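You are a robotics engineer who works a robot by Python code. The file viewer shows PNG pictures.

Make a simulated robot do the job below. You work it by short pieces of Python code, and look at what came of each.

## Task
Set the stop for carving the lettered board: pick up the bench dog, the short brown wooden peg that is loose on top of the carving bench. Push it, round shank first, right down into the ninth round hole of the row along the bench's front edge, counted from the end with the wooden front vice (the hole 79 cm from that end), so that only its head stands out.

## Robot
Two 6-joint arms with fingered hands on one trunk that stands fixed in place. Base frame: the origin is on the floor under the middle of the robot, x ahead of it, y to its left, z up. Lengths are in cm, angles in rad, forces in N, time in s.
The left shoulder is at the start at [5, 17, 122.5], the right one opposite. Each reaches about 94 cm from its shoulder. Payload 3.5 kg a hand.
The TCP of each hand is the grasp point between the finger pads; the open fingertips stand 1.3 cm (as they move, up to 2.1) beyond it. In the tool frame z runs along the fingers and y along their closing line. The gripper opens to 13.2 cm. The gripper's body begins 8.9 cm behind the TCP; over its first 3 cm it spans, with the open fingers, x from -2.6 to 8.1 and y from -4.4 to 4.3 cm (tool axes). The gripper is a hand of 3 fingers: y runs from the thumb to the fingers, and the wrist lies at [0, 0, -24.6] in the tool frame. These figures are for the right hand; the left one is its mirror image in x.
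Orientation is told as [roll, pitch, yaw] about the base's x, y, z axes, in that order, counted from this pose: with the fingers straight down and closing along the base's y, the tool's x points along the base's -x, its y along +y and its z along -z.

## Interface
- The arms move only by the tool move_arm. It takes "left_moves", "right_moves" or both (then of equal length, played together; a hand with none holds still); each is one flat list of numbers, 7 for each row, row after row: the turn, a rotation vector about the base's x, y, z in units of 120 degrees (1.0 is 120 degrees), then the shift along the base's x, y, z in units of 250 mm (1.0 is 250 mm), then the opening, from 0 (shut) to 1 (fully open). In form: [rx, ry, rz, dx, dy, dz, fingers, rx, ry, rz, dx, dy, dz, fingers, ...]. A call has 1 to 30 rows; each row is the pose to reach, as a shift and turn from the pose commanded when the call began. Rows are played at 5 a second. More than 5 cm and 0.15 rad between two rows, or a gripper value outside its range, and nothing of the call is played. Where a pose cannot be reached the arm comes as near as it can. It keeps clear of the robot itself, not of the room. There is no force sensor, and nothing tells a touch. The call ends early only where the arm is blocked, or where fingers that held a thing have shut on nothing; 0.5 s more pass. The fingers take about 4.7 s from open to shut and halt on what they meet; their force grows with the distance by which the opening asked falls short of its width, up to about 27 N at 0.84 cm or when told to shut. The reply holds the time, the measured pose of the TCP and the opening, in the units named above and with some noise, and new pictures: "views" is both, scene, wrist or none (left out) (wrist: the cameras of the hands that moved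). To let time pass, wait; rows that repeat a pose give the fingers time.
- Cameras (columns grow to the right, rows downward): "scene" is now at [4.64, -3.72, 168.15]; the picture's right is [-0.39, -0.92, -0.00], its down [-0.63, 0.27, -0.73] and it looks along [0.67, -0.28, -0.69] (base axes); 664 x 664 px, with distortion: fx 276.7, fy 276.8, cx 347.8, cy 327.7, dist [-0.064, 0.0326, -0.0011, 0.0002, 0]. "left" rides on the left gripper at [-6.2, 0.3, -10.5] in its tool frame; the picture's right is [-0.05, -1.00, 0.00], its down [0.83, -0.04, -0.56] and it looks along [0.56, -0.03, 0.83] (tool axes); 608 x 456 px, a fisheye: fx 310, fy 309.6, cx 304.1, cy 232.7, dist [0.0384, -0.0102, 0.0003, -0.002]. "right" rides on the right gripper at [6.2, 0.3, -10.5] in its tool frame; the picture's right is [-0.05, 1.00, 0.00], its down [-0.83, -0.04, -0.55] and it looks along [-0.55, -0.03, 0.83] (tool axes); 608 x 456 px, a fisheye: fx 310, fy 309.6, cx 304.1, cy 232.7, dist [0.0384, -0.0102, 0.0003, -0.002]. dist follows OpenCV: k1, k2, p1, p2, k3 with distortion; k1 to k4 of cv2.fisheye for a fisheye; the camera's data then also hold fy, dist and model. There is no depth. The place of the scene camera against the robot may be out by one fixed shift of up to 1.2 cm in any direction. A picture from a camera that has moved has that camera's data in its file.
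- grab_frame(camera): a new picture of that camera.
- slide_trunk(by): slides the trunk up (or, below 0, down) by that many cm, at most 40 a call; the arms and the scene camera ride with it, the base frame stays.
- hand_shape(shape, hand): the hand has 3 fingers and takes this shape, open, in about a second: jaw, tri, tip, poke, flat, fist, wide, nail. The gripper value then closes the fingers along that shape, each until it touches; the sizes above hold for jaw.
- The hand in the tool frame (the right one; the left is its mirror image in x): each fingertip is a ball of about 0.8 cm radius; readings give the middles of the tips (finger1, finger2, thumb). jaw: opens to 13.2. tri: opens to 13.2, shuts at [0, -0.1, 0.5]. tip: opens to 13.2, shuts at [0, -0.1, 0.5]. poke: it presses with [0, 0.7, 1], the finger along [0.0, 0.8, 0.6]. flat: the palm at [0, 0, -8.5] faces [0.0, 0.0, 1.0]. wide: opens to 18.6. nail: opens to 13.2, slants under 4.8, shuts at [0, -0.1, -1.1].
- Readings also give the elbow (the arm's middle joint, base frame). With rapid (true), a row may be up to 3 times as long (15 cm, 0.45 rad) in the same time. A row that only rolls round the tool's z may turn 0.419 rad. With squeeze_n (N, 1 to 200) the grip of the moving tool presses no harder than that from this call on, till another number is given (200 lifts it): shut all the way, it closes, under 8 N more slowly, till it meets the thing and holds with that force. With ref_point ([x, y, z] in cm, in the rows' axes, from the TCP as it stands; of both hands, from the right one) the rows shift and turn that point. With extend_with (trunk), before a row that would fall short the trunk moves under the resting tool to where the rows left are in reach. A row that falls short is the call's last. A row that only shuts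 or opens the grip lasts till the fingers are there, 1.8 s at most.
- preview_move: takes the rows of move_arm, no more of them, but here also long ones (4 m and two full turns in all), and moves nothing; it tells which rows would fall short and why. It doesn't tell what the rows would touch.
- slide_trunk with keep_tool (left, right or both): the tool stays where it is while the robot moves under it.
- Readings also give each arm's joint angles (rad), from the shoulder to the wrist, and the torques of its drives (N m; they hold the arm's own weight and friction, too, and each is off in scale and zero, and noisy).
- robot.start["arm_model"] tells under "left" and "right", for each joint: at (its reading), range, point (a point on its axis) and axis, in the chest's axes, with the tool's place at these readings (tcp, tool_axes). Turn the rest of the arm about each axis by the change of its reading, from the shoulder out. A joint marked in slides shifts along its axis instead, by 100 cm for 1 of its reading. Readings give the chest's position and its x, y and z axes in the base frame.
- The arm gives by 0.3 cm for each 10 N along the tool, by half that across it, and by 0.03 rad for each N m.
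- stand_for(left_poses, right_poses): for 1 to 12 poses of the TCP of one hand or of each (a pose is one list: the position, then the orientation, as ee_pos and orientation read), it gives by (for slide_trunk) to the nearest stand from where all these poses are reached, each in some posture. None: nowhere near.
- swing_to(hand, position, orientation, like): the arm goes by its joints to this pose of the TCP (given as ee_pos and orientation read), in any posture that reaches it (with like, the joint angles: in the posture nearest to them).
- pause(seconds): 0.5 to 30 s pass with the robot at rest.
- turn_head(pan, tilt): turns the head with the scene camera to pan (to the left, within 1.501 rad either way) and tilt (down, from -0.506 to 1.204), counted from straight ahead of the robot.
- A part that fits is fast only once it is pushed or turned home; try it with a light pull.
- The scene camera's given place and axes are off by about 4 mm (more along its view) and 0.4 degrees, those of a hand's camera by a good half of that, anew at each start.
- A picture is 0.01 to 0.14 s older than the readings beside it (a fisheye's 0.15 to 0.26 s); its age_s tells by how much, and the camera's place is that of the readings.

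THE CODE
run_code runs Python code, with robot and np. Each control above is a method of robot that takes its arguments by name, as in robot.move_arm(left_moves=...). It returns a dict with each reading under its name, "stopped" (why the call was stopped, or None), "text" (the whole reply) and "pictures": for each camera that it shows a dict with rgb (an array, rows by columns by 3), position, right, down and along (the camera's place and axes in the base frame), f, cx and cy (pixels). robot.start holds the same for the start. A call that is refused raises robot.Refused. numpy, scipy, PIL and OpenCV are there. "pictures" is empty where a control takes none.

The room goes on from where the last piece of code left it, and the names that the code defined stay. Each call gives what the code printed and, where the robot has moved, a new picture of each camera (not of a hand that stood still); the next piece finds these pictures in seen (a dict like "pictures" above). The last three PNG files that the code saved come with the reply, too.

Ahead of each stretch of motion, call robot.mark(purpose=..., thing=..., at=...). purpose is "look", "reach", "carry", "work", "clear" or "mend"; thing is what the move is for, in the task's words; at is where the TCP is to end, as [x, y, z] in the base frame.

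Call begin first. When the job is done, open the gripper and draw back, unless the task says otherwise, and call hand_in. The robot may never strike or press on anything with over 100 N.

Request:
begin()

```text
The code runs in /workdir/runs/start0.
time_s: 0.0
left_ee_pos: [63.98, -1.0, 118.81]
left_orientation: [-0.001, 0.0, -0.001]
left_width: 13.17
left_shape: jaw
left_fingertips: [[-1.22, 7.43, 0.49], [1.14, 7.48, 0.49], [0.02, -7.54, 0.39]]
left_joint angles: [-0.297, 1.901, 0.0, 0.23, 0.0, -1.901, 1.868]
left_joint torques: [-0.32, 13.18, -0.34, 7.44, 0.32, -0.1, -0.06]
left_elbow: [54.67, 1.76, 140.29]
right_ee_pos: [43.05, -48.16, 119.98]
right_orientation: [-0.001, -0.001, 0.001]
right_width: 13.21
right_shape: jaw
right_fingertips: [[1.23, 7.38, 0.51], [-1.24, 7.4, 0.5], [0.01, -7.49, 0.36]]
right_joint angles: [0.684, 1.997, 0.0, 0.119, 0.0, -1.997, -2.255]
right_joint torques: [-0.36, 12.08, 0.15, 10.2, 0.01, -0.04, -0.01]
right_elbow: [36.08, -42.3, 140.85]
trunk travel left (down, up): [-71.0, 0.0]
chest position: [0.19, -0.04, 122.57]
chest axes: [[1.0, 0.0, -0.0009], [0.0, 1.0, 0.0006], [0.0009, -0.0006, 1.0]]
head pan, tilt: [-0.403, 0.756]
at 0 s; pictures: scene, right, left
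```

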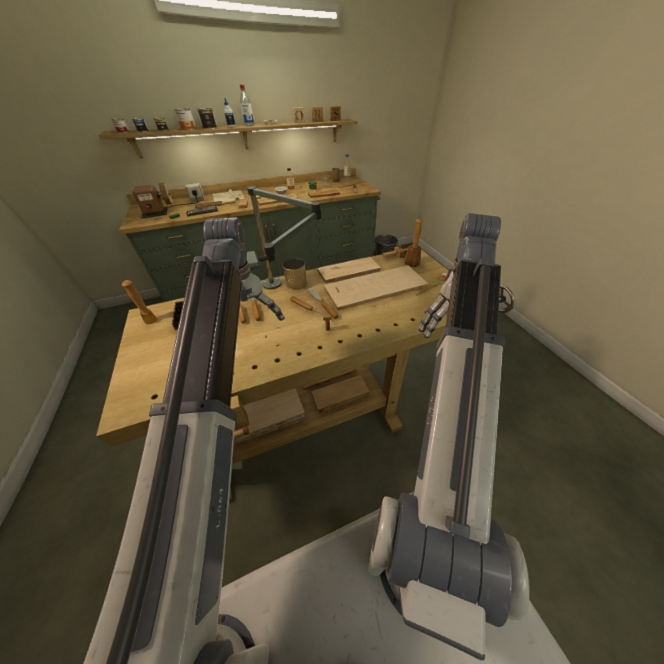

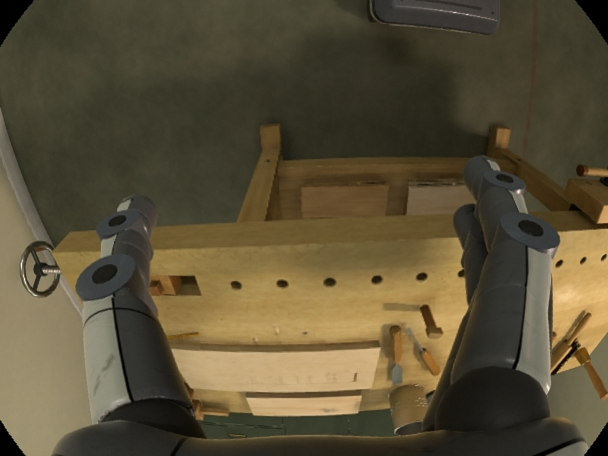

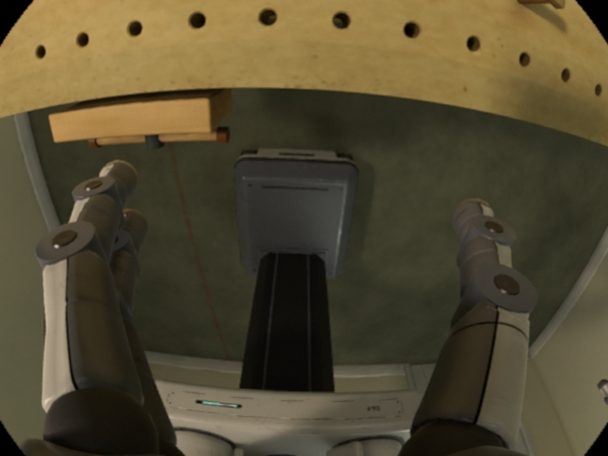

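```python
import numpy as np, cv2
from PIL import Image
S=robot.start
print(S.keys())
for k,p in S['pictures'].items():
    print(k,{a:(b if a!='rgb' else b.shape) for a,b in p.items()})
print(S['arm_model'])
def crop(p,x0,y0,x1,y1,s,name):
    im=Image.fromarray(p['rgb'][y0:y1,x0:x1]).resize(((x1-x0)*s,(y1-y0)*s),Image.BICUBIC); im.save(name)
P0=S['pictures']
crop(P0['scene'],230,250,450,400,5,'a.png')
crop(P0['right'],340,230,608,400,4,'b.png')
crop(P0['left'],0,0,608,170,2,'c.png')
```

```text
dict_keys(['stopped', 'text', 'time_s', 'left_ee_pos', 'left_orientation', 'left_width', 'left_shape', 'left_fingertips', 'left_joint angles', 'left_joint torques', 'left_elbow', 'right_ee_pos', 'right_orientation', 'right_width', 'right_shape', 'right_fingertips', 'right_joint angles', 'right_joint torques', 'right_elbow', 'trunk travel left (down, up)', 'chest position', 'chest axes', 'head pan, tilt', 'pictures', 'arm_model'])
scene {'position': array([  4.64,  -3.72, 168.15]), 'right': array([-3.923e-01, -9.199e-01, -2.000e-04]), 'down': array([-0.6321,  0.2697, -0.7265]), 'along': array([ 0.6683, -0.2848, -0.6872]), 'f': 276.7, 'cx': 347.8, 'cy': 327.7, 'fy': 276.8, 'dist': array([-0.064 ,  0.0326, -0.0011,  0.0002,  0.    ]), 'model': 'radial', 'age_s': 0.048, 'rgb': (664, 664, 3)}
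right {'position': array([ 36.96, -47.86, 130.27]), 'right': array([ 0.0532,  0.9985, -0.    ]), 'down': array([ 0.8312, -0.0443,  0.5542]), 'along': array([ 0.5534, -0.0295, -0.8324]), 'f': 310.0, 'cx': 304.1, 'cy': 232.7, 'fy': 309.6, 'dist': array([ 0.0384, -0.0102,  0.0003, -0.002 ]), 'model': 'fisheye', 'age_s': 0.183, 'rgb': (456, 608, 3)}
left {'position': array([ 70.11,  -0.77, 129.3 ]), 'right': array([ 0.0527, -0.9986, -0.0015]), 'down': array([-0.8305, -0.0446,  0.5552]), 'along': array([-0.5545, -0.028 , -0.8317]), 'f': 310.0, 'cx': 304.1, 'cy': 232.7, 'fy': 309.6, 'dist': array([ 0.0384, -0.0102,  0.0003, -0.002 ]), 'model': 'fisheye', 'age_s': 0.222, 'rgb': (456, 608, 3)}
{'left': {'at': [-0.29723, 1.90136, 0.0, 0.23021, 0.0, -1.90119, 1.86803], 'range': [[-1.8675, 1.8675], [0.66323, 2.40855], [0.0, 0.0], [0.0, 0.27925], [-2.86234, 2.86234], [-2.00713, 2.00713], [-3.00197, 3.00197]], 'point': [[4.9, 17.07, -12.93], [4.89, 17.08, 0.07], [32.01, 8.77, 9.83], [54.63, 1.84, 17.98], [54.63, 1.84, 17.98], [63.67, -0.92, 21.23], [63.68, -0.93, 14.73]], 'axis': [[-0.0009, 0.0006, 1.0], [-0.2929, -0.9561, 0.0003], [0.0, 0.0, 0.0], [0.9041, -0.2768, 0.3255], [-0.9041, 0.2768, -0.3255], [-0.2929, -0.9562, 0.0003], [-0.0009, 0.0006, 1.0]], 'slides': [False, False, False, True, False, False, False], 'tcp': [63.7, -0.94, -3.4], 'tool_axes': [[-1.0, 0.0, -0.0009], [0.0, 1.0, -0.0006], [0.0009, -0.0006, -1.0]]}, 'right': {'at': [0.68452, 1.99613, 0.0, 0.11833, 0.00017, -1.99613, -2.25497], 'range': [[-1.8675, 1.8675], [0.66323, 2.40855], [0.0, 0.0], [0.0, 0.27925], [-2.86234, 2.86234], [-2.00713, 2.00713], [-3.00197, 3.00197]], 'point': [[4.9, -16.93, -12.91], [4.89, -16.92, 0.09], [26.05, -34.19, 12.5], [35.8, -42.15, 18.22], [35.8, -42.15, 18.22], [42.86, -47.91, 22.35],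 [42.86, -47.91, 15.85]], 'axis': [[0.0009, -0.0006, -1.0], [-0.6323, -0.7748, -0.0001], [0.0, 0.0, 0.0], [0.7054, -0.5757, 0.4136], [0.7054, -0.5757, 0.4136], [-0.6322, -0.7748, -0.0002], [0.001, -0.0006, -1.0]], 'slides': [False, False, False, True, False, False, False], 'tcp': [42.88, -47.92, -2.28], 'tool_axes': [[-1.0, 0.0002, -0.001], [0.0002, 1.0, -0.0006], [0.001, -0.0006, -1.0]]}}
at 0 s; pictures: a.png, b.png, c.png
```

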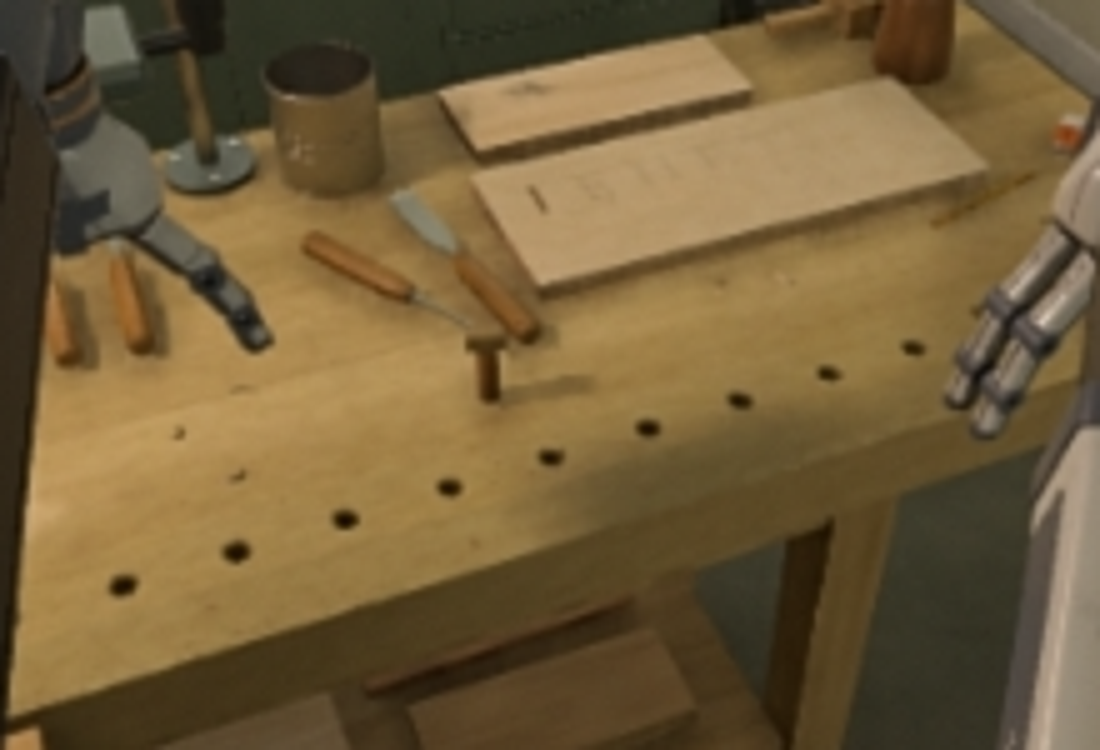

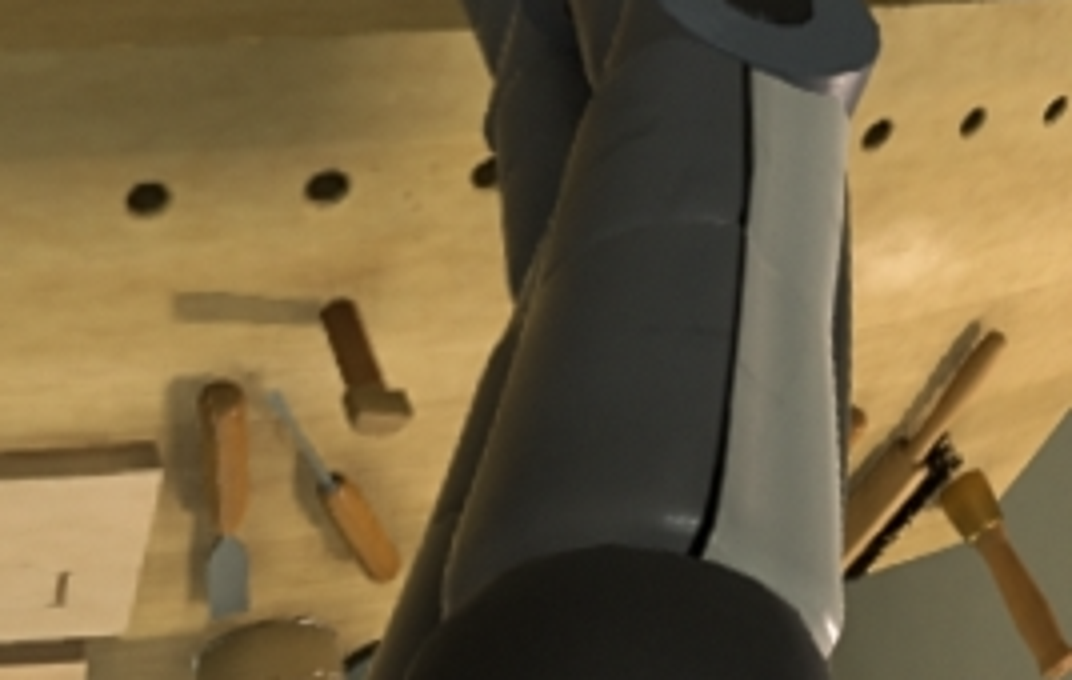

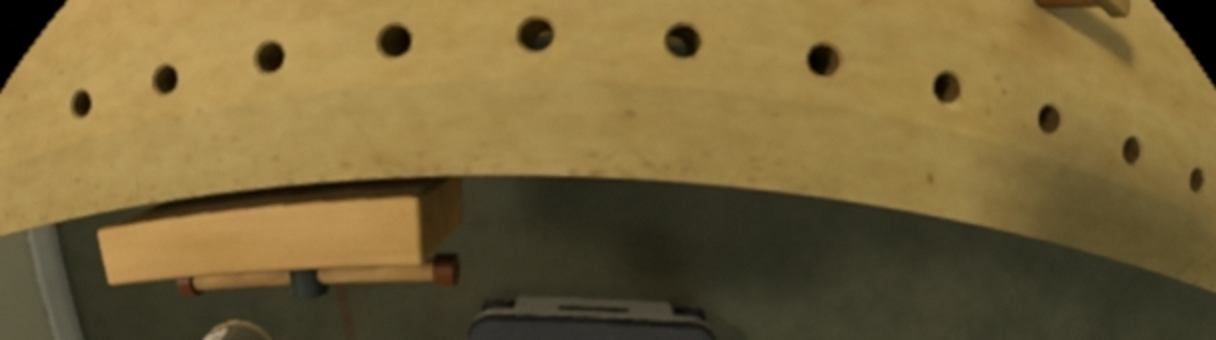

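```python
def K(p): return np.array([[p['f'],0,p['cx']],[0,p['fy'],p['cy']],[0,0,1.]])
def Rm(p): return np.array([p['right'],p['down'],p['along']])
def ray(p,u,v):
    pt=np.array([[[u,v]]],float)
    if p['model']=='fisheye': n=cv2.fisheye.undistortPoints(pt,K(p),np.array(p['dist'],float))[0,0]
    else: n=cv2.undistortPointsIter(pt,K(p),np.array(p['dist'],float),None,None,(3,100,1e-9))[0,0]
    d=Rm(p).T@np.array([n[0],n[1],1]); return np.array(p['position'],float),d/np.linalg.norm(d)
def proj(p,X):
    X=np.atleast_2d(np.array(X,float)); c=(X-p['position'])@Rm(p).T
    if p['model']=='fisheye': r=cv2.fisheye.projectPoints(c[None],np.zeros(3),np.zeros(3),K(p),np.array(p['dist'],float))[0][0]
    else: r=cv2.projectPoints(c,np.zeros(3),np.zeros(3),K(p),np.array(p['dist'],float))[0][:,0]
    return r
def onz(p,u,v,z):
    o,d=ray(p,u,v); return o+d*(z-o[2])/d[2]
def tri(obs):
    A=np.zeros((3,3));b=np.zeros(3);rs=[ray(*o) for o in obs]
    for o,d in rs:
        M=np.eye(3)-np.outer(d,d);A+=M;b+=M@o
    X=np.linalg.solve(A,b)
    return X,[round(float(np.linalg.norm(np.cross(X-o,d))),2) for o,d in rs]
def blob(p,u,v,r=9):
    g=p['rgb'].astype(float)[...,:2].mean(2)
    u=int(round(u));v=int(round(v))
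    y0=max(v-r,0);x0=max(u-r,0)
    w=g[y0:v+r+1,x0:u+r+1]
    bg=np.median(np.r_[w[0],w[-1],w[:,0],w[:,-1]])
    m=np.clip((bg*0.85-w)/(bg*0.3),0,1)
    yy,xx=np.mgrid[:w.shape[0],:w.shape[1]]
    return (float((m*xx).sum()/m.sum()+x0),float((m*yy).sum()/m.sum()+y0))
np.set_printoptions(precision=2,suppress=True)
sc=[(154.5,397)]+[(230+x/5,250+y/5) for x,y in [(123,585),(236,551),(345,519),(449,487),(551,457),(648,428),(739,400),(828,373),(912,348)]]
sc=[blob(P0['scene'],*q,5) for q in sc]
lf=[(x/2,y/2) for x,y in [(81,103),(165,79),(269,57),(394,40),(535,34),(682,41),(823,60),(946,87),(1048,119),(1131,150),(1196,180)]]
lf=[blob(P0['left'],*q,12) for q in lf]
rt=[(236,285),(283,284),(330,282),(377,279.5),(421.5,276.5),(559,263),(583,260),(603.5,257)]
rt=[blob(P0['right'],*q,8) if q[0]<500 else q for q in rt]
for z in (80,85,90):
  print(z)
  for n,L in (('scene',sc),('left',lf),('right',rt)):
    print(n,[tuple(np.round(onz(P0[n],*q,z)[:2],1).tolist()) for q in L])
```

```text
80
scene [(84.3, 41.3), (84.1, 3.8), (84.0, -5.6), (83.9, -14.9), (84.0, -24.2), (83.8, -33.7), (83.2, -43.1), (83.2, -52.3), (83.8, -61.7), (83.7, -71.1)]
left [(74.6, 47.9), (74.6, 37.2), (74.7, 26.4), (74.7, 15.7), (74.8, 4.9), (74.9, -5.8), (74.9, -16.6), (75.0, -27.3), (75.0, -38.1), (75.0, -48.9), (75.1, -59.7)]
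right [(83.6, -65.8), (83.5, -55.2), (83.6, -44.8), (83.6, -34.2), (83.6, -23.7), (83.9, 18.6), (84.0, 29.3), (84.0, 39.8)]
85
scene [(79.8, 38.8), (79.6, 3.4), (79.5, -5.5), (79.4, -14.3), (79.5, -23.0), (79.3, -32.0), (78.8, -40.8), (78.7, -49.5), (79.3, -58.4), (79.2, -67.3)]
left [(74.1, 43.0), (74.2, 33.3), (74.2, 23.6), (74.3, 14.0), (74.3, 4.3), (74.4, -5.3), (74.4, -15.0), (74.5, -24.6), (74.5, -34.3), (74.5, -44.0), (74.6, -53.7)]
right [(79.0, -64.0), (78.9, -54.5), (79.0, -45.1), (79.0, -35.6), (79.0, -26.1), (79.2, 12.0), (79.3, 21.6), (79.3, 31.1)]
90
scene [(75.3, 36.2), (75.1, 2.9), (75.0, -5.4), (74.9, -13.6), (75.0, -21.9), (74.8, -30.3), (74.3, -38.6), (74.3, -46.8), (74.8, -55.1), (74.7, -63.4)]
left [(73.7, 38.1), (73.7, 29.5), (73.7, 20.9), (73.8, 12.3), (73.8, 3.8), (73.9, -4.8), (73.9, -13.4), (74.0, -22.0), (74.0, -30.5), (74.0, -39.1), (74.1, -47.7)]
right [(74.3, -62.2), (74.3, -53.8), (74.3, -45.4), (74.3, -37.0), (74.4, -28.5), (74.5, 5.4), (74.6, 13.9), (74.6, 22.4)]
at 0 s; pictures: none, as the robot has not moved
```

```python
crop(P0['scene'],85,290,255,470,5,'a.png')
for nm,q in (('corner',(97,435)),('back corner',(129,309))): print(nm,onz(P0['scene'],*q,90.5))
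# matched holes
for i,(s,l,r) in {1:(0,0,None),5:(1,4,None),6:(2,5,None),7:(3,6,None),8:(4,7,None),9:(5,8,4),10:(6,9,3),11:(7,10,2),12:(8,None,1),13:(9,None,0)}.items():
    o=[(P0['scene'],*sc[s])]
    if l is not None:o.append((P0['left'],*lf[l]))
    if r is not None:o.append((P0['right'],*rt[r]))
    print(i,*tri(o))
def avg(cam,n=8):
    ps=[robot.grab_frame(camera=cam)['pictures'][cam] for _ in range(n)]
    p=dict(ps[-1]); p['rgb']=np.mean([q['rgb'] for q in ps],0).round().astype(np.uint8)
    for k in ('position','right','down','along'): p[k]=np.mean([q[k] for q in ps],0)
    return p
A0={c:avg(c) for c in ('scene','right','left')}
crop(A0['scene'],310,305,355,340,20,'b.png')
crop(A0['right'],405,295,455,345,18,'c.png')
for c in A0: print(c,A0[c]['position'],A0[c]['along'])
```

```text
corner [66.66 50.66 90.5 ]
back corner [130.32  50.57  90.5 ]
1 [73.32 35.25 92.47] [0.29, 0.29]
5 [73.68  3.19 91.62] [0.38, 0.38]
6 [73.81 -5.   91.24] [0.33, 0.33]
7 [ 73.9  -13.28  91.03] [0.22, 0.22]
8 [ 73.93 -21.52  91.06] [0.12, 0.12]
9 [ 73.51 -29.44  91.39] [0.34, 0.34, 0.48]
10 [ 73.45 -37.7   91.26] [0.41, 0.45, 0.48]
11 [ 73.49 -45.87  91.22] [0.38, 0.5, 0.47]
12 [ 72.36 -53.45  92.39] [0.22, 0.22]
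13 [ 72.1  -61.31  92.66] [0.17, 0.17]
scene [  4.64  -3.72 168.15] [ 0.67 -0.28 -0.69]
right [ 36.96 -47.86 130.27] [ 0.55 -0.03 -0.83]
left [ 70.11  -0.77 129.3 ] [-0.55 -0.03 -0.83]
at 0 s; pictures: a.png, b.png, c.png
```

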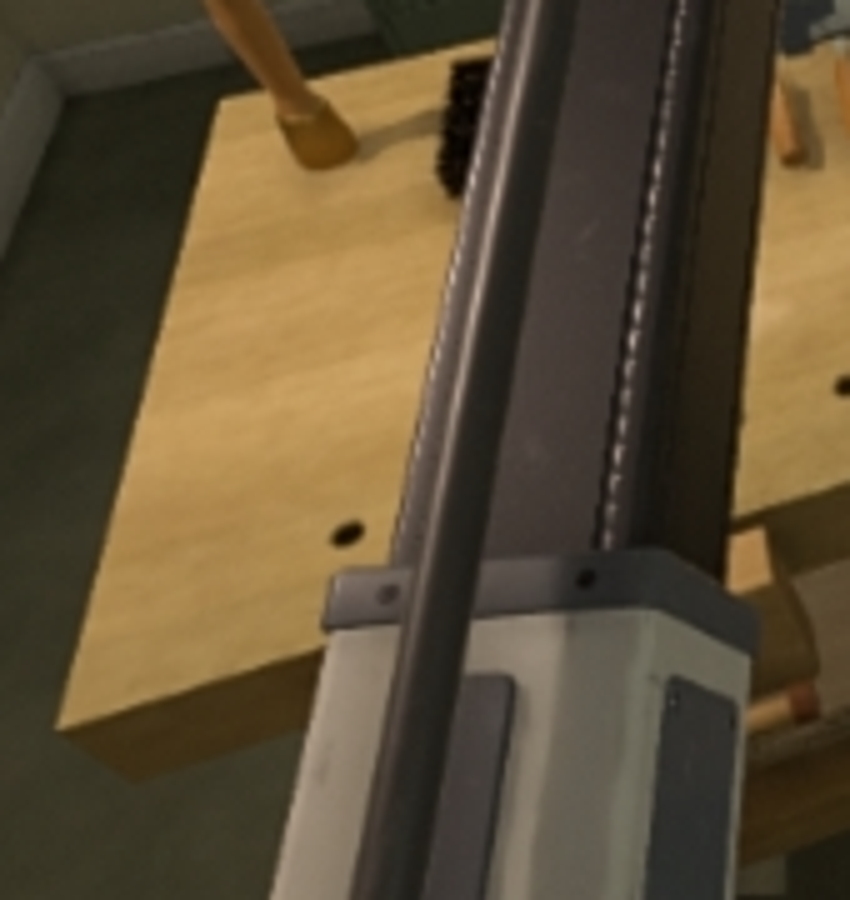

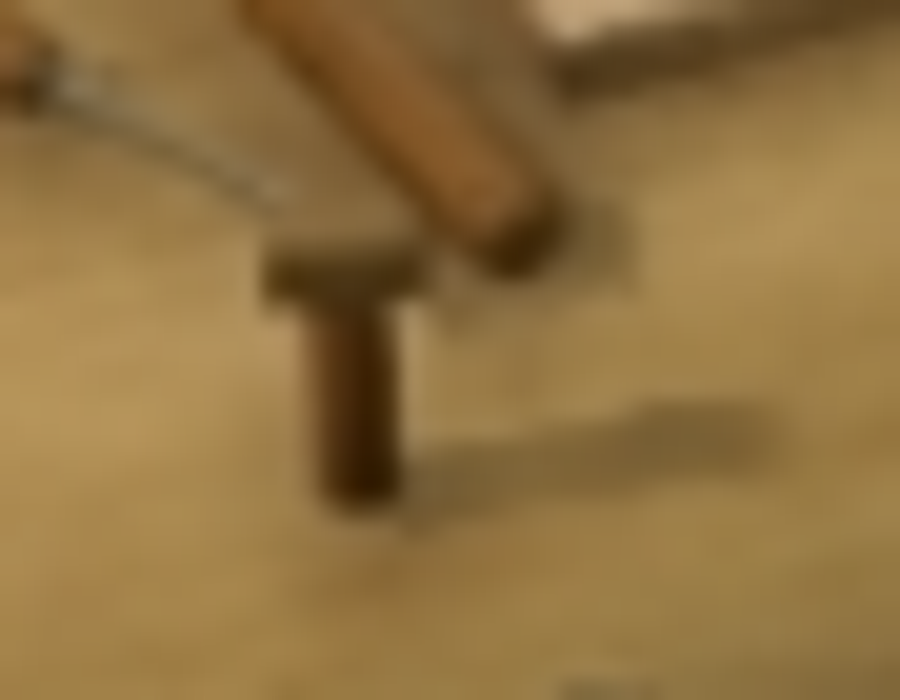

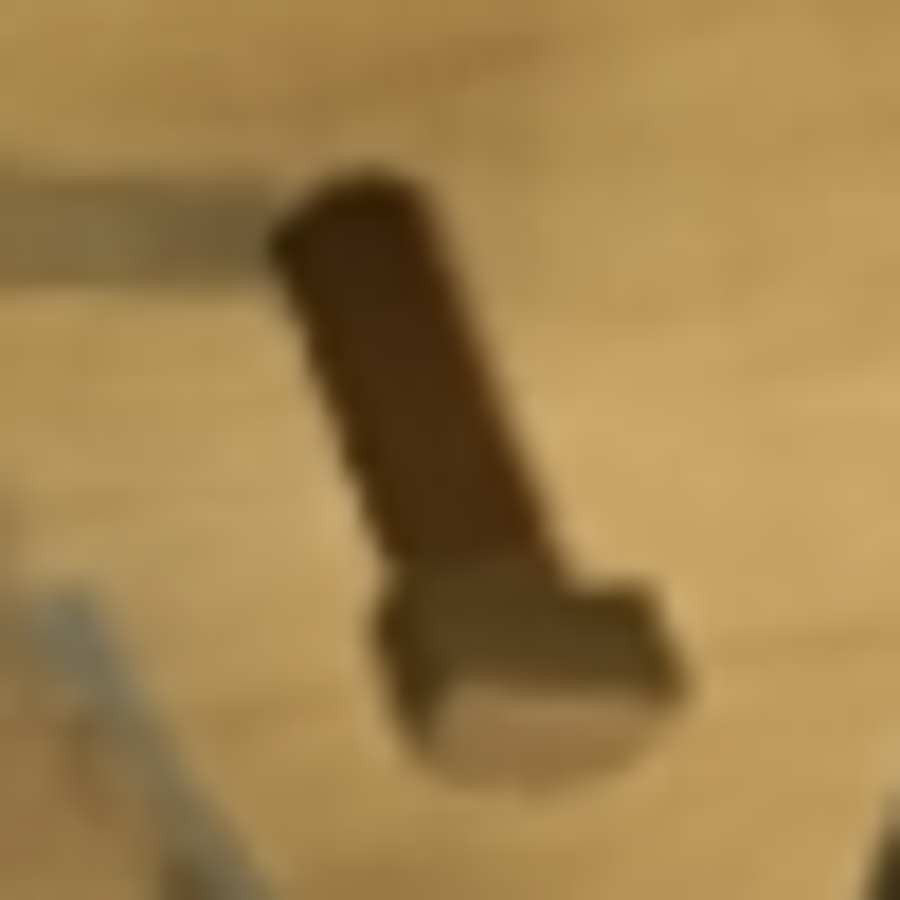

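```python
from scipy.optimize import least_squares
from scipy.spatial.transform import Rotation as Rot
def adj(p,d):
    q=dict(p); R=Rot.from_rotvec(d[3:6]).as_matrix()
    q['position']=np.array(p['position'])+d[:3]
    for k in ('right','down','along'): q[k]=R@p[k]
    return q
obs0=[]
for i,q in zip([1,5,6,7,8,9,10,11,12,13],sc): 
    if i not in (10,11): obs0.append(('scene',i,blob(A0['scene'],*q,4)))
for i,q in zip(range(1,12),lf): obs0.append(('left',i,blob(A0['left'],*q,12)))
for i,q in zip([13,12,11,10,9],rt): obs0.append(('right',i,blob(A0['right'],*q,8)))
for i,q in zip([5,4],rt[5:7]): obs0.append(('right',i,blob(A0['right'],*q,5)))
def res(x):
    C={c:adj(A0[c],x[5+6*k:11+6*k]) for k,c in enumerate(('scene','left','right'))}
    r=[]
    for c,i,q in obs0:
        X=[x[0]+(i-9)*x[3],x[1]-(i-9)*x[4],x[2]]
        r+=list((proj(C[c],X)[0]-q)/0.3)
    r+=list(x[5:8]/0.7)+list(x[8:11]/0.005)+list(x[11:14]/0.2)+list(x[14:17]/0.003)+list(x[17:20]/0.2)+list(x[20:23]/0.003)
    return r
f=least_squares(res,np.r_[73.6,-29.5,91.3,0,8.2,np.zeros(18)])
np.set_printoptions(precision=3,suppress=True)
print(f.x,f.cost); print(np.sqrt(np.diag(np.linalg.inv(f.jac.T@f.jac)))[:5])
C0={c:adj(A0[c],f.x[5+6*k:11+6*k]) for k,c in enumerate(('scene','left','right'))}
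zb=f.x[2]
print('end',onz(C0['scene'],85+57/5-.5,290+729/5-.5,zb))
r=lambda X,Y:(405+X/18-.5,295+Y/18-.5); s=lambda X,Y:(310+X/20-.5,305+Y/20-.5)
print('foot',onz(C0['right'],*r(350,225),zb),onz(C0['scene'],*s(362,485),zb))
print('head corner',tri([(C0['right'],*r(695,695)),(C0['scene'],*s(260,255))]))
for z in (97.5,98.5):
  print(z,[onz(C0['right'],*r(*q),z)[:2].round(2).tolist() for q in [(450,685),(695,695),(620,770),(530,800),(420,765)]])
crop(A0['left'],500,0,590,45,12,'a.png')
```

```text
[ 73.516 -29.143  91.554  -0.001   8.175  -0.37    0.47    0.333  -0.001
   0.      0.004  -0.121  -0.004  -0.273   0.001   0.001  -0.005   0.151
  -0.035   0.246  -0.002  -0.003   0.002] 8.77021380938845
[0.199 0.155 0.253 0.017 0.04 ]
end [65.44  51.048 91.554]
foot [ 81.779 -26.924  91.554] [ 81.789 -27.144  91.554]
head corner (array([ 81.379, -25.298,  98.652]), [0.01, 0.01])
97.5 [[82.27, -27.41], [82.95, -24.49], [84.14, -25.02], [84.49, -25.96], [83.62, -27.42]]
98.5 [[80.9, -28.03], [81.57, -25.2], [82.72, -25.72], [83.05, -26.63], [82.21, -28.04]]
at 0 s; pictures: a.png
```

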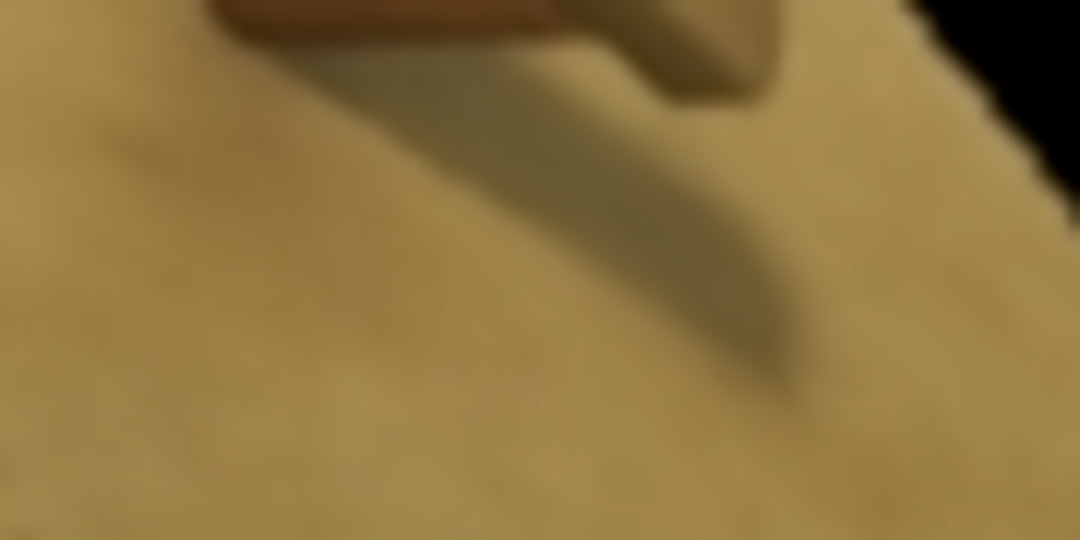

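```python
R0=np.diag([-1.,1,-1])
def E(o): return Rot.from_euler('xyz',o)
cmd={'p':np.array(S['right_ee_pos'],float),'R':E([0,0,0]),'g':1.0}
def rows_to(p,R=None,g=None,n=None,via=None,ease=True):
    p=np.array(p,float); R=cmd['R'] if R is None else R; g=cmd['g'] if g is None else g
    rv=(R*cmd['R'].inv()).as_rotvec(); d=p-cmd['p']
    if n is None: n=int(max(2,np.ceil(np.linalg.norm(d)/2.8),np.ceil(np.linalg.norm(rv)/0.08)))
    out=[]
    for i in range(1,n+1):
        t=i/n; s=t*t*(3-2*t) if ease else t
        q=s*d if via is None else 2*s*(1-s)*(np.array(via)-cmd['p'])+s*s*d
        out+=list(rv*s/np.radians(120))+list(q/25)+[cmd['g']+(g-cmd['g'])*t]
    return [float(a) for a in out],dict(p=p,R=R,g=g)
def show(r):
    print('t',r['time_s'],'stopped',r['stopped'])
    for k in ('right_ee_pos','right_orientation','right_width','right_fingertips','right_joint angles','right_joint torques','chest position'): print(' ',k,r[k])
def go(p,R=None,g=None,n=None,via=None,ease=True,**kw):
    rows,new=rows_to(p,R,g,n,via,ease)
    r=robot.move_arm(right_moves=rows,**kw); cmd.update(new); show(r); return r
yaw=np.radians(-13)
print(robot.stand_for(right_poses=[[81.8,-26.9,98.2,0,-0.5,yaw],[73.5,-29.1,92.7,0,-0.5,yaw],[81.8,-26.9,101,0,-0.5,yaw]])['text'])
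print(robot.stand_for(right_poses=[[81.8,-26.9,98.2,0,-0.36,yaw],[73.5,-29.1,92.7,0,-0.36,yaw],[81.8,-26.9,101,0,-0.36,yaw]])['text'])
tgt=[73.5,-25.2,107.5]; Rt=E([0,np.radians(-22),yaw])
rows,_=rows_to(tgt,Rt,0.5,via=[60,-30,118],n=17)
print(robot.preview_move(right_moves=rows)['text'])
```

```text
by: 0.0
by: None
every row is in reach
right fingertips at the last pose, as now bent (base frame): [[74.2, -17.6, 106.7], [76.4, -18.1, 107.6], [71.9, -32.4, 107.2]]
at 0 s; pictures: scene
```

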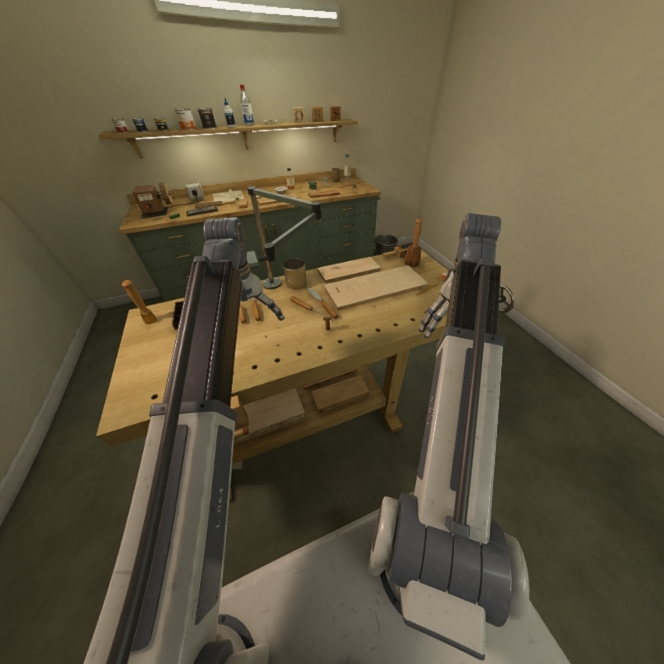

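```python
for a in (22,23,24,25,26):
    print(a,robot.stand_for(right_poses=[[81.8,-26.9,98.4,0,-np.radians(a),yaw],[73.5,-29.1,92.7,0,-np.radians(a),yaw],[81.6,-26.9,100.5,0,-np.radians(a),yaw]])['text'])
tgt=[74.0,-25.2,106.0]; Rt=E([0,np.radians(-26),yaw])
robot.mark(purpose='reach',thing='bench dog',at=tgt)
r=go(tgt,Rt,0.5,via=[60,-31,117],n=17)
A1={c:avg(c) for c in ('right','scene','left')}
u,v=proj(A1['right'],[81.8,-26.9,96])[0].astype(int)
crop(A1['right'],u-70,v-70,u+70,v+70,7,'a.png')
```

```text
22 by: None
23 by: None
24 by: None
25 by: None
26 by: None
t 4.6 stopped None
  right_ee_pos [73.91, -25.03, 106.18]
  right_orientation [0.003, -0.45, -0.227]
  right_width 6.62
  right_fingertips [[1.2, 4.06, 0.49], [-1.17, 4.03, 0.43], [0.01, -4.2, 0.43]]
  right_joint angles [0.096, 1.672, 0.0, 0.169, -0.058, -1.223, -1.433]
  right_joint torques [-0.49, 15.02, 0.12, 2.89, -0.04, 0.38, 0.04]
  chest position [0.21, 0.0, 122.56]
at 5 s; pictures: scene, right, a.png
```

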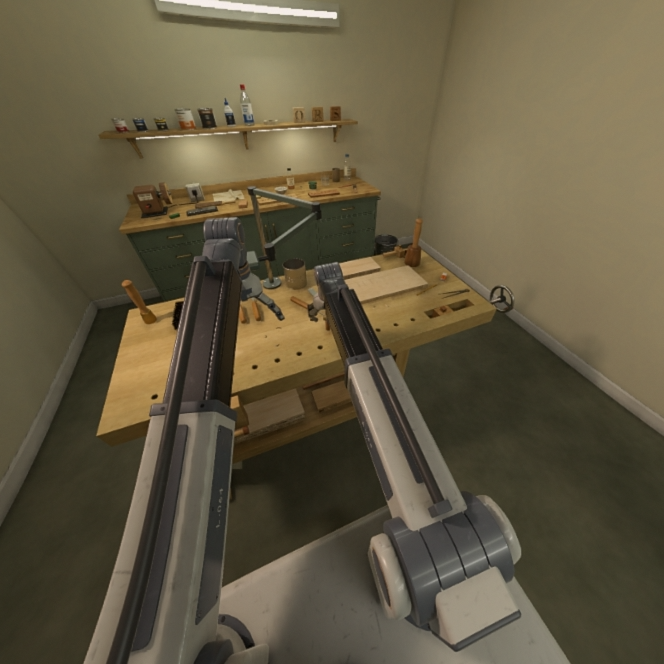

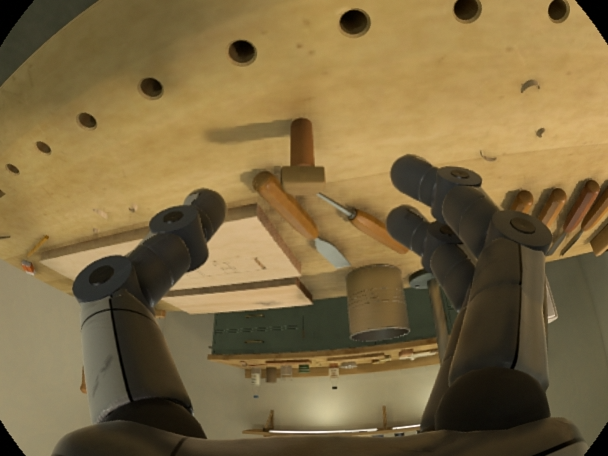

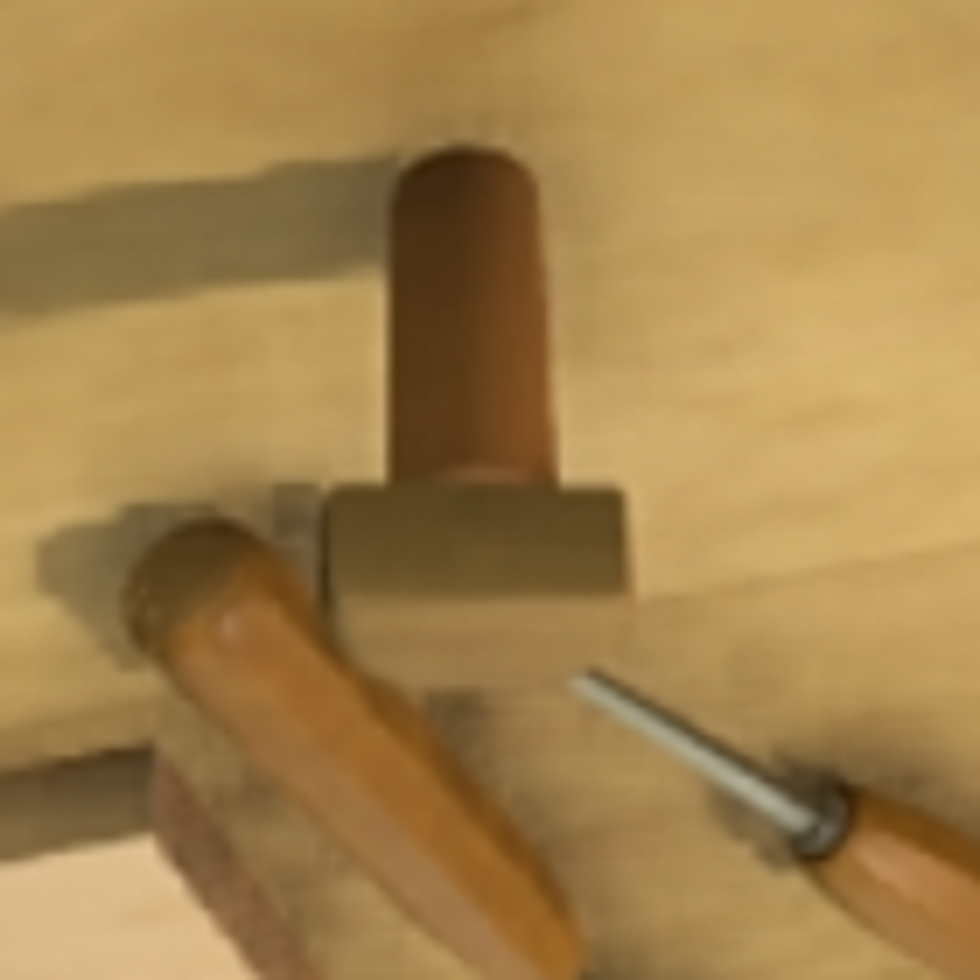

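```python
print(u,v)
A1['right']=avg('right',24)
p=A1['right']
w=p['rgb'][v-5:v+45,u-35:u+35].astype(float)
lab=cv2.cvtColor(w.astype(np.uint8),cv2.COLOR_RGB2LAB).astype(float)
lab[...,1]=(lab[...,1]-np.median(lab[...,1]))*6+128; lab[...,2]=(lab[...,2]-np.median(lab[...,2]))*6+128; lab[...,0]=(lab[...,0]-120)*2+128
Image.fromarray(cv2.cvtColor(np.clip(lab,0,255).astype(np.uint8),cv2.COLOR_LAB2RGB)).resize((70*14,50*14),Image.BICUBIC).save('a.png')
crop(p,215,0,385,80,7,'b.png')
crop(A1['left'],480,0,600,90,9,'c.png')
print(p['position'],p['along'],p['right'],p['down'])
print(robot.grab_frame(camera='right').keys())
for q in [(12,168),(44,147),(87,120),(151,88),(242,52),(354,22),(467,9),(558,10)]: print(q,onz(p,*q,zb))
```

```text
305 167
[ 64.12 -22.49 112.71] [ 0.833 -0.219 -0.508] [0.268 0.963 0.025] [ 0.484 -0.157  0.861]
dict_keys(['stopped', 'text', 'taken', 'pictures'])
(12, 168) [ 72.844 -61.299  91.554]
(44, 147) [ 72.983 -53.089  91.554]
(87, 120) [ 72.913 -45.155  91.554]
(151, 88) [ 72.982 -37.158  91.554]
(242, 52) [ 72.975 -29.006  91.554]
(354, 22) [ 72.928 -20.905  91.554]
(467, 9) [ 72.995 -12.739  91.554]
(558, 10) [72.962 -4.593 91.554]
at 5 s; pictures: a.png, b.png, c.png
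```

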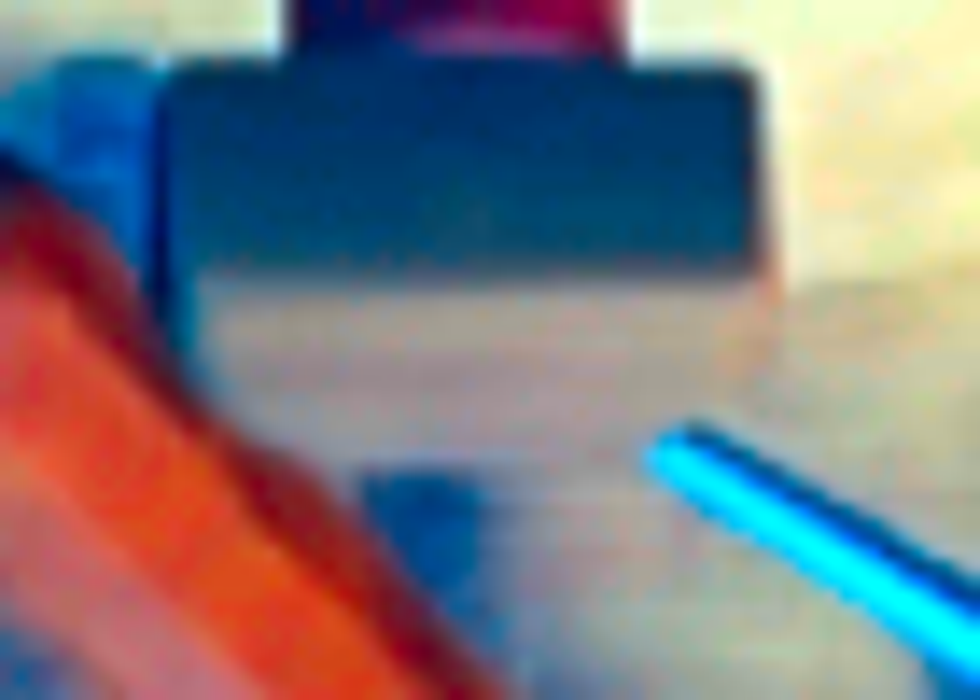

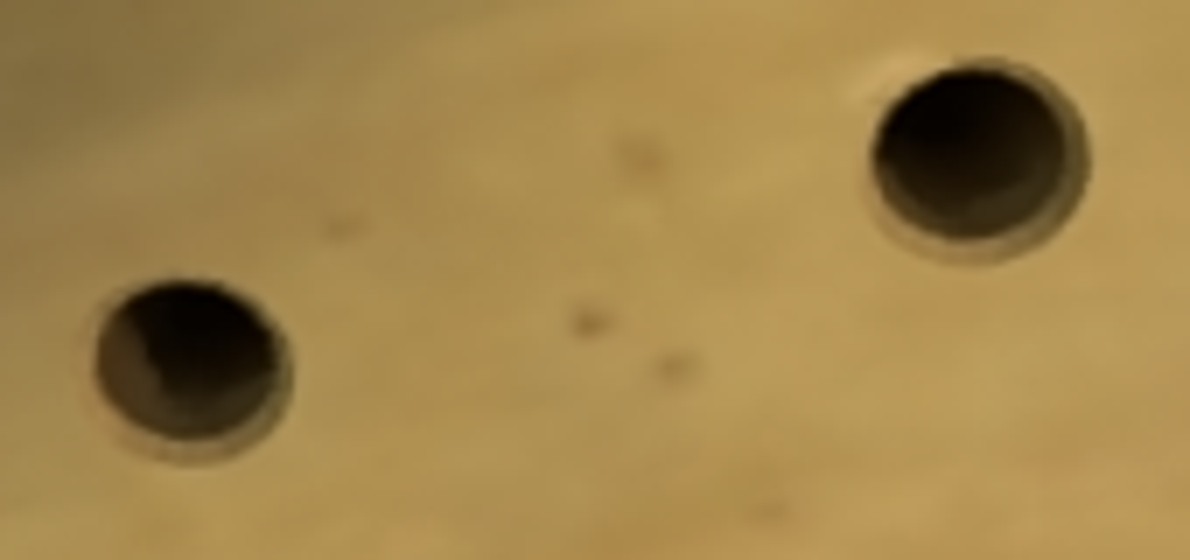

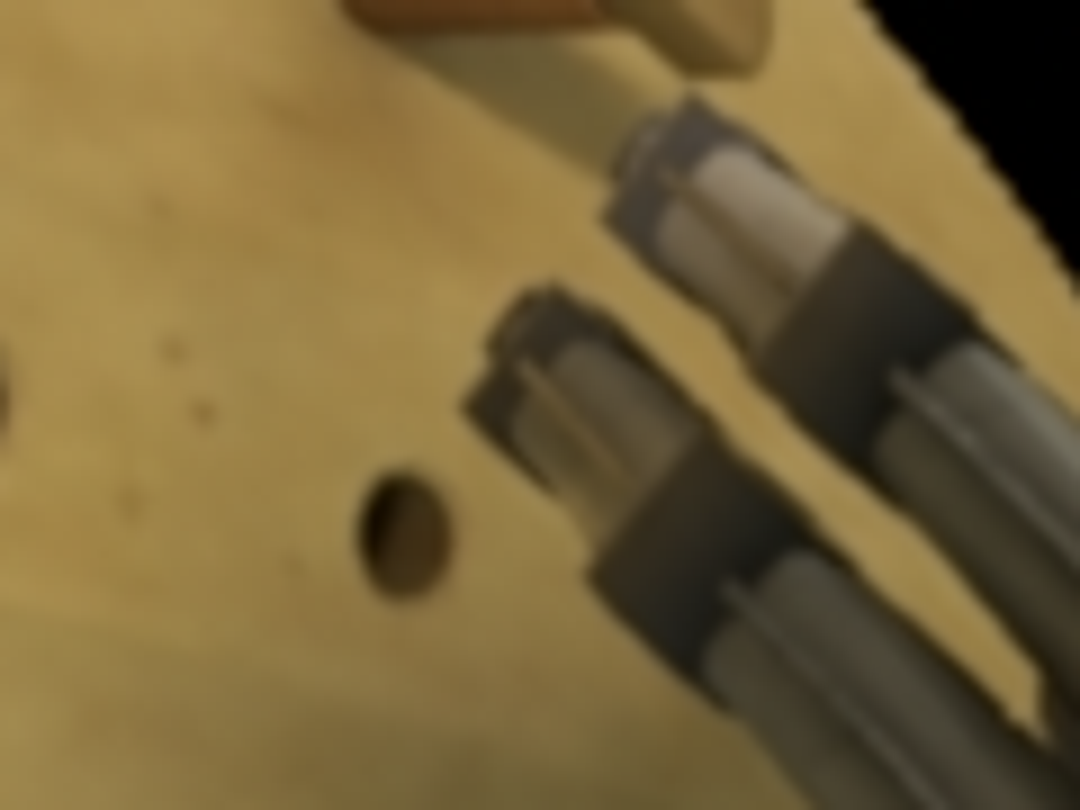

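```python
from scipy.ndimage import map_coordinates
def samp(p,X):
    sh=X.shape[:-1]; q=proj(p,X.reshape(-1,3))
    return np.stack([map_coordinates(p['rgb'][...,c].astype(float),[q[:,1],q[:,0]],order=3,mode='nearest') for c in range(3)],-1).reshape(*sh,3)
def rect(p,c,h=2.5,n=400,ex=(1,0,0),ey=(0,1,0),grid=True):
    t=np.linspace(h,-h,n); X=np.array(c,float)+t[:,None,None]*np.array(ex)+t[None,:,None]*np.array(ey)
    im=np.clip(samp(p,X),0,255).astype(np.uint8).copy()
    if grid:
        for a in np.arange(-int(h),int(h)+.1):
            for b in np.arange(-int(h),int(h)+.1):
                cv2.circle(im,(int(round((h-b)/(2*h)*(n-1))),int(round((h-a)/(2*h)*(n-1)))),2,(0,255,255) if a or b else (255,0,0),-1)
    return im
def rim(p,c,rr=1.15):
    c=np.array(c,float)
    for it in range(3):
        th=np.linspace(0,2*np.pi,48,endpoint=False); rs=np.arange(0.6,1.75,0.01)
        X=c+np.stack([np.outer(np.cos(th),rs),np.outer(np.sin(th),rs),np.zeros((48,len(rs)))],-1)
        g=samp(p,X)[...,:2].mean(-1); bg=g[:,-15:].mean(1,keepdims=True); lo=g[:,:8].mean(1,keepdims=True)
        e=np.array([rs[np.argmax(a>0.5)] for a in (g-lo)/(bg-lo)])
        pts=c[:2]+np.c_[np.cos(th),np.sin(th)]*e[:,None]
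        ff=least_squares(lambda x:np.linalg.norm(pts-x[:2],axis=1)-x[2],[*c[:2],1.],loss='soft_l1',f_scale=.03)
        c[:2]=ff.x[:2]
    return c,ff.x[2]
for i in range(6,14): print(i,*rim(A1['right'],[73,-29.05-(i-9)*8.1,zb]))
for i in range(9,14): print(i,*rim(A0['right'],[72.9,-29.2-(i-9)*8.1,zb]))
for i in range(1,12): print(i,*rim(A0['left'],[73.7,-29.3-(i-9)*8.23,zb]))
Image.fromarray(np.vstack([np.hstack([rect(A1['right'],[73,-29.05-(i-9)*8.1,zb],2) for i in (7,8,9)]),
 np.hstack([rect(A1['right'],[81.3,-26.7,98.5]),rect(A0['right'],[81.3,-26.7,98.5]),rect(A1['right'],[81.3,-26.7,zb])])])).save('a.png')
```

```text
6 [72.969 -4.546 91.554] 1.084229007217176
7 [ 72.805 -12.708  91.554] 1.099222028415575
8 [ 72.949 -20.869  91.554] 1.0038449889287566
9 [ 72.931 -29.023  91.554] 0.9676973613806471
10 [ 72.928 -37.118  91.554] 0.9647602355411082
11 [ 72.913 -45.184  91.554] 0.943833393664557
12 [ 72.927 -53.218  91.554] 0.911386095631824
13 [ 72.935 -61.288  91.554] 0.8955246165840822
9 [ 72.995 -29.224  91.554] 0.9935853367452548
10 [ 72.986 -37.37   91.554] 0.9660152153599783
11 [ 72.975 -45.496  91.554] 1.0262993929364608
12 [ 72.866 -53.567  91.554] 0.9477613544523351
13 [ 72.961 -61.673  91.554] 0.996409175791306
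1 [73.534 36.559 91.554] 1.0036841923472062
2 [73.572 28.297 91.554] 1.0011434814616926
3 [73.617 20.027 91.554] 0.9855282391196775
4 [73.659 11.811 91.554] 0.9931549559158984
5 [73.694  3.574 91.554] 0.9981538176575989
6 [73.729 -4.629 91.554] 0.9835953006780921
7 [ 73.781 -12.92   91.554] 0.9754127657150752
8 [ 73.819 -21.162  91.554] 0.9652334514266406
9 [ 73.842 -29.403  91.554] 0.9537611077163006
10 [ 73.908 -37.652  91.554] 0.9588757609034988
11 [ 73.953 -45.921  91.554] 0.9422007757620097
at 5 s; pictures: a.png
```

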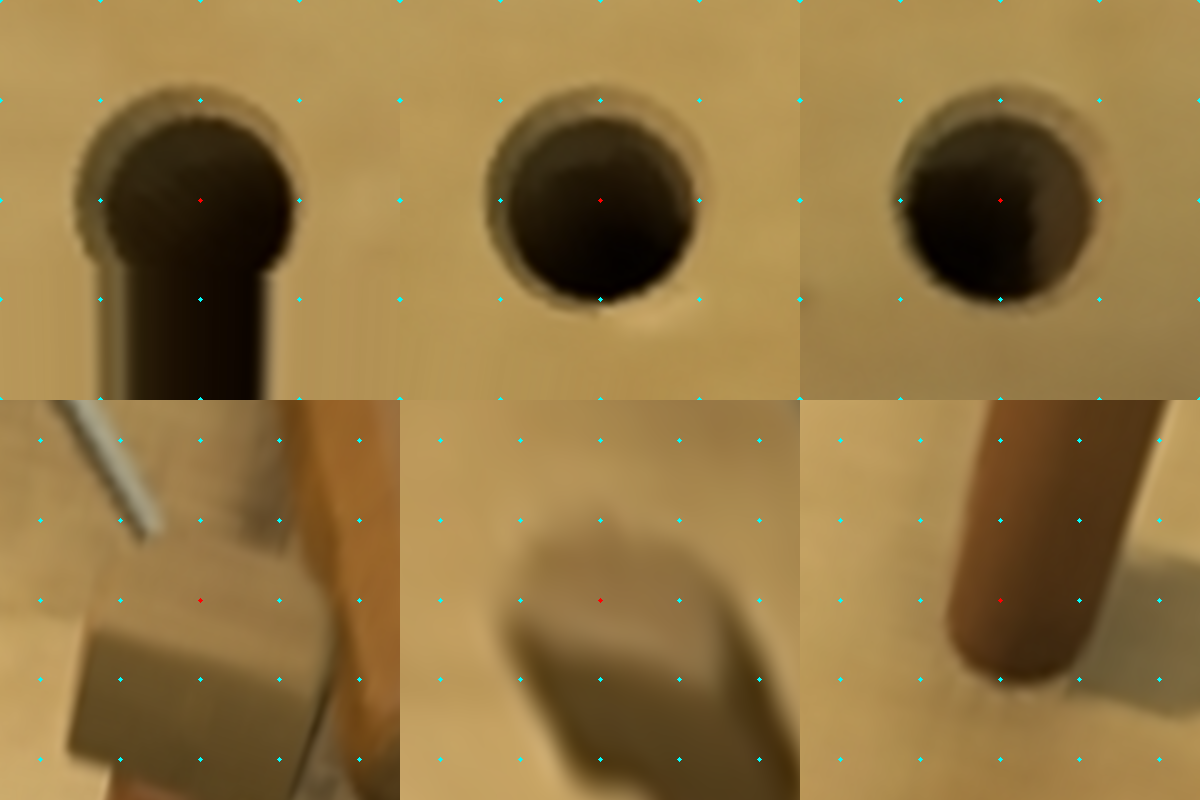

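```python
r1=r
def toolR(o): return E(o).as_matrix()@R0
def tips(r): return np.array(r['right_ee_pos'])+np.array(r['right_fingertips'])@toolR(r['right_orientation']).T
def sph(p,c,rad=0.8):
    d=c-p['position'];L=np.linalg.norm(d);d=d/L;a=np.cross(d,[0.3,0.5,0.8]);a/=np.linalg.norm(a);b=np.cross(d,a)
    t=np.linspace(0,2*np.pi,40); k=rad/L
    return c-d*rad*k+rad*np.sqrt(1-k*k)*(np.outer(np.cos(t),a)+np.outer(np.sin(t),b))
def over(p,box,s,curves,name=None,gamma=0.7):
    x0,y0,x1,y1=box
    im=cv2.resize((255*(p['rgb'][y0:y1,x0:x1]/255.)**gamma).astype(np.uint8),None,fx=s,fy=s,interpolation=cv2.INTER_CUBIC)
    for c in curves:
        q=(proj(p,c)-[x0,y0]+.5)*s-.5
        cv2.polylines(im,[np.round(q*16).astype(np.int32)],False,(0,255,255),1,cv2.LINE_AA,4)
    if name: Image.fromarray(im).save(name)
    return im
over(A1['right'],(160,130,470,280),4,[sph(A1['right'],c) for c in tips(r1)],'a.png')
Image.fromarray(np.hstack([over(A0['right'],b,6,[sph(A0['right'],c) for c in tips(S)]) for b in ((90,145,180,260),(440,145,530,260))])).save('b.png')
over(A1['left'],(490,0,600,80),9,[sph(A1['left'],c) for c in tips(r1)],'c.png');
for p,rr in ((A0['right'],S),(A1['right'],r1)):
    T=toolR(rr['right_orientation']); print(T.T@(p['position']-rr['right_ee_pos']),Rm(p)@T)
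```

```text
[  6.079   0.296 -10.296] [[-0.054  0.998 -0.001]
 [-0.832 -0.046 -0.553]
 [-0.553 -0.029  0.833]]
[  6.264   0.302 -10.277] [[-0.051  0.999 -0.   ]
 [-0.831 -0.043 -0.555]
 [-0.554 -0.028  0.832]]
at 5 s; pictures: a.png, b.png, c.png
```

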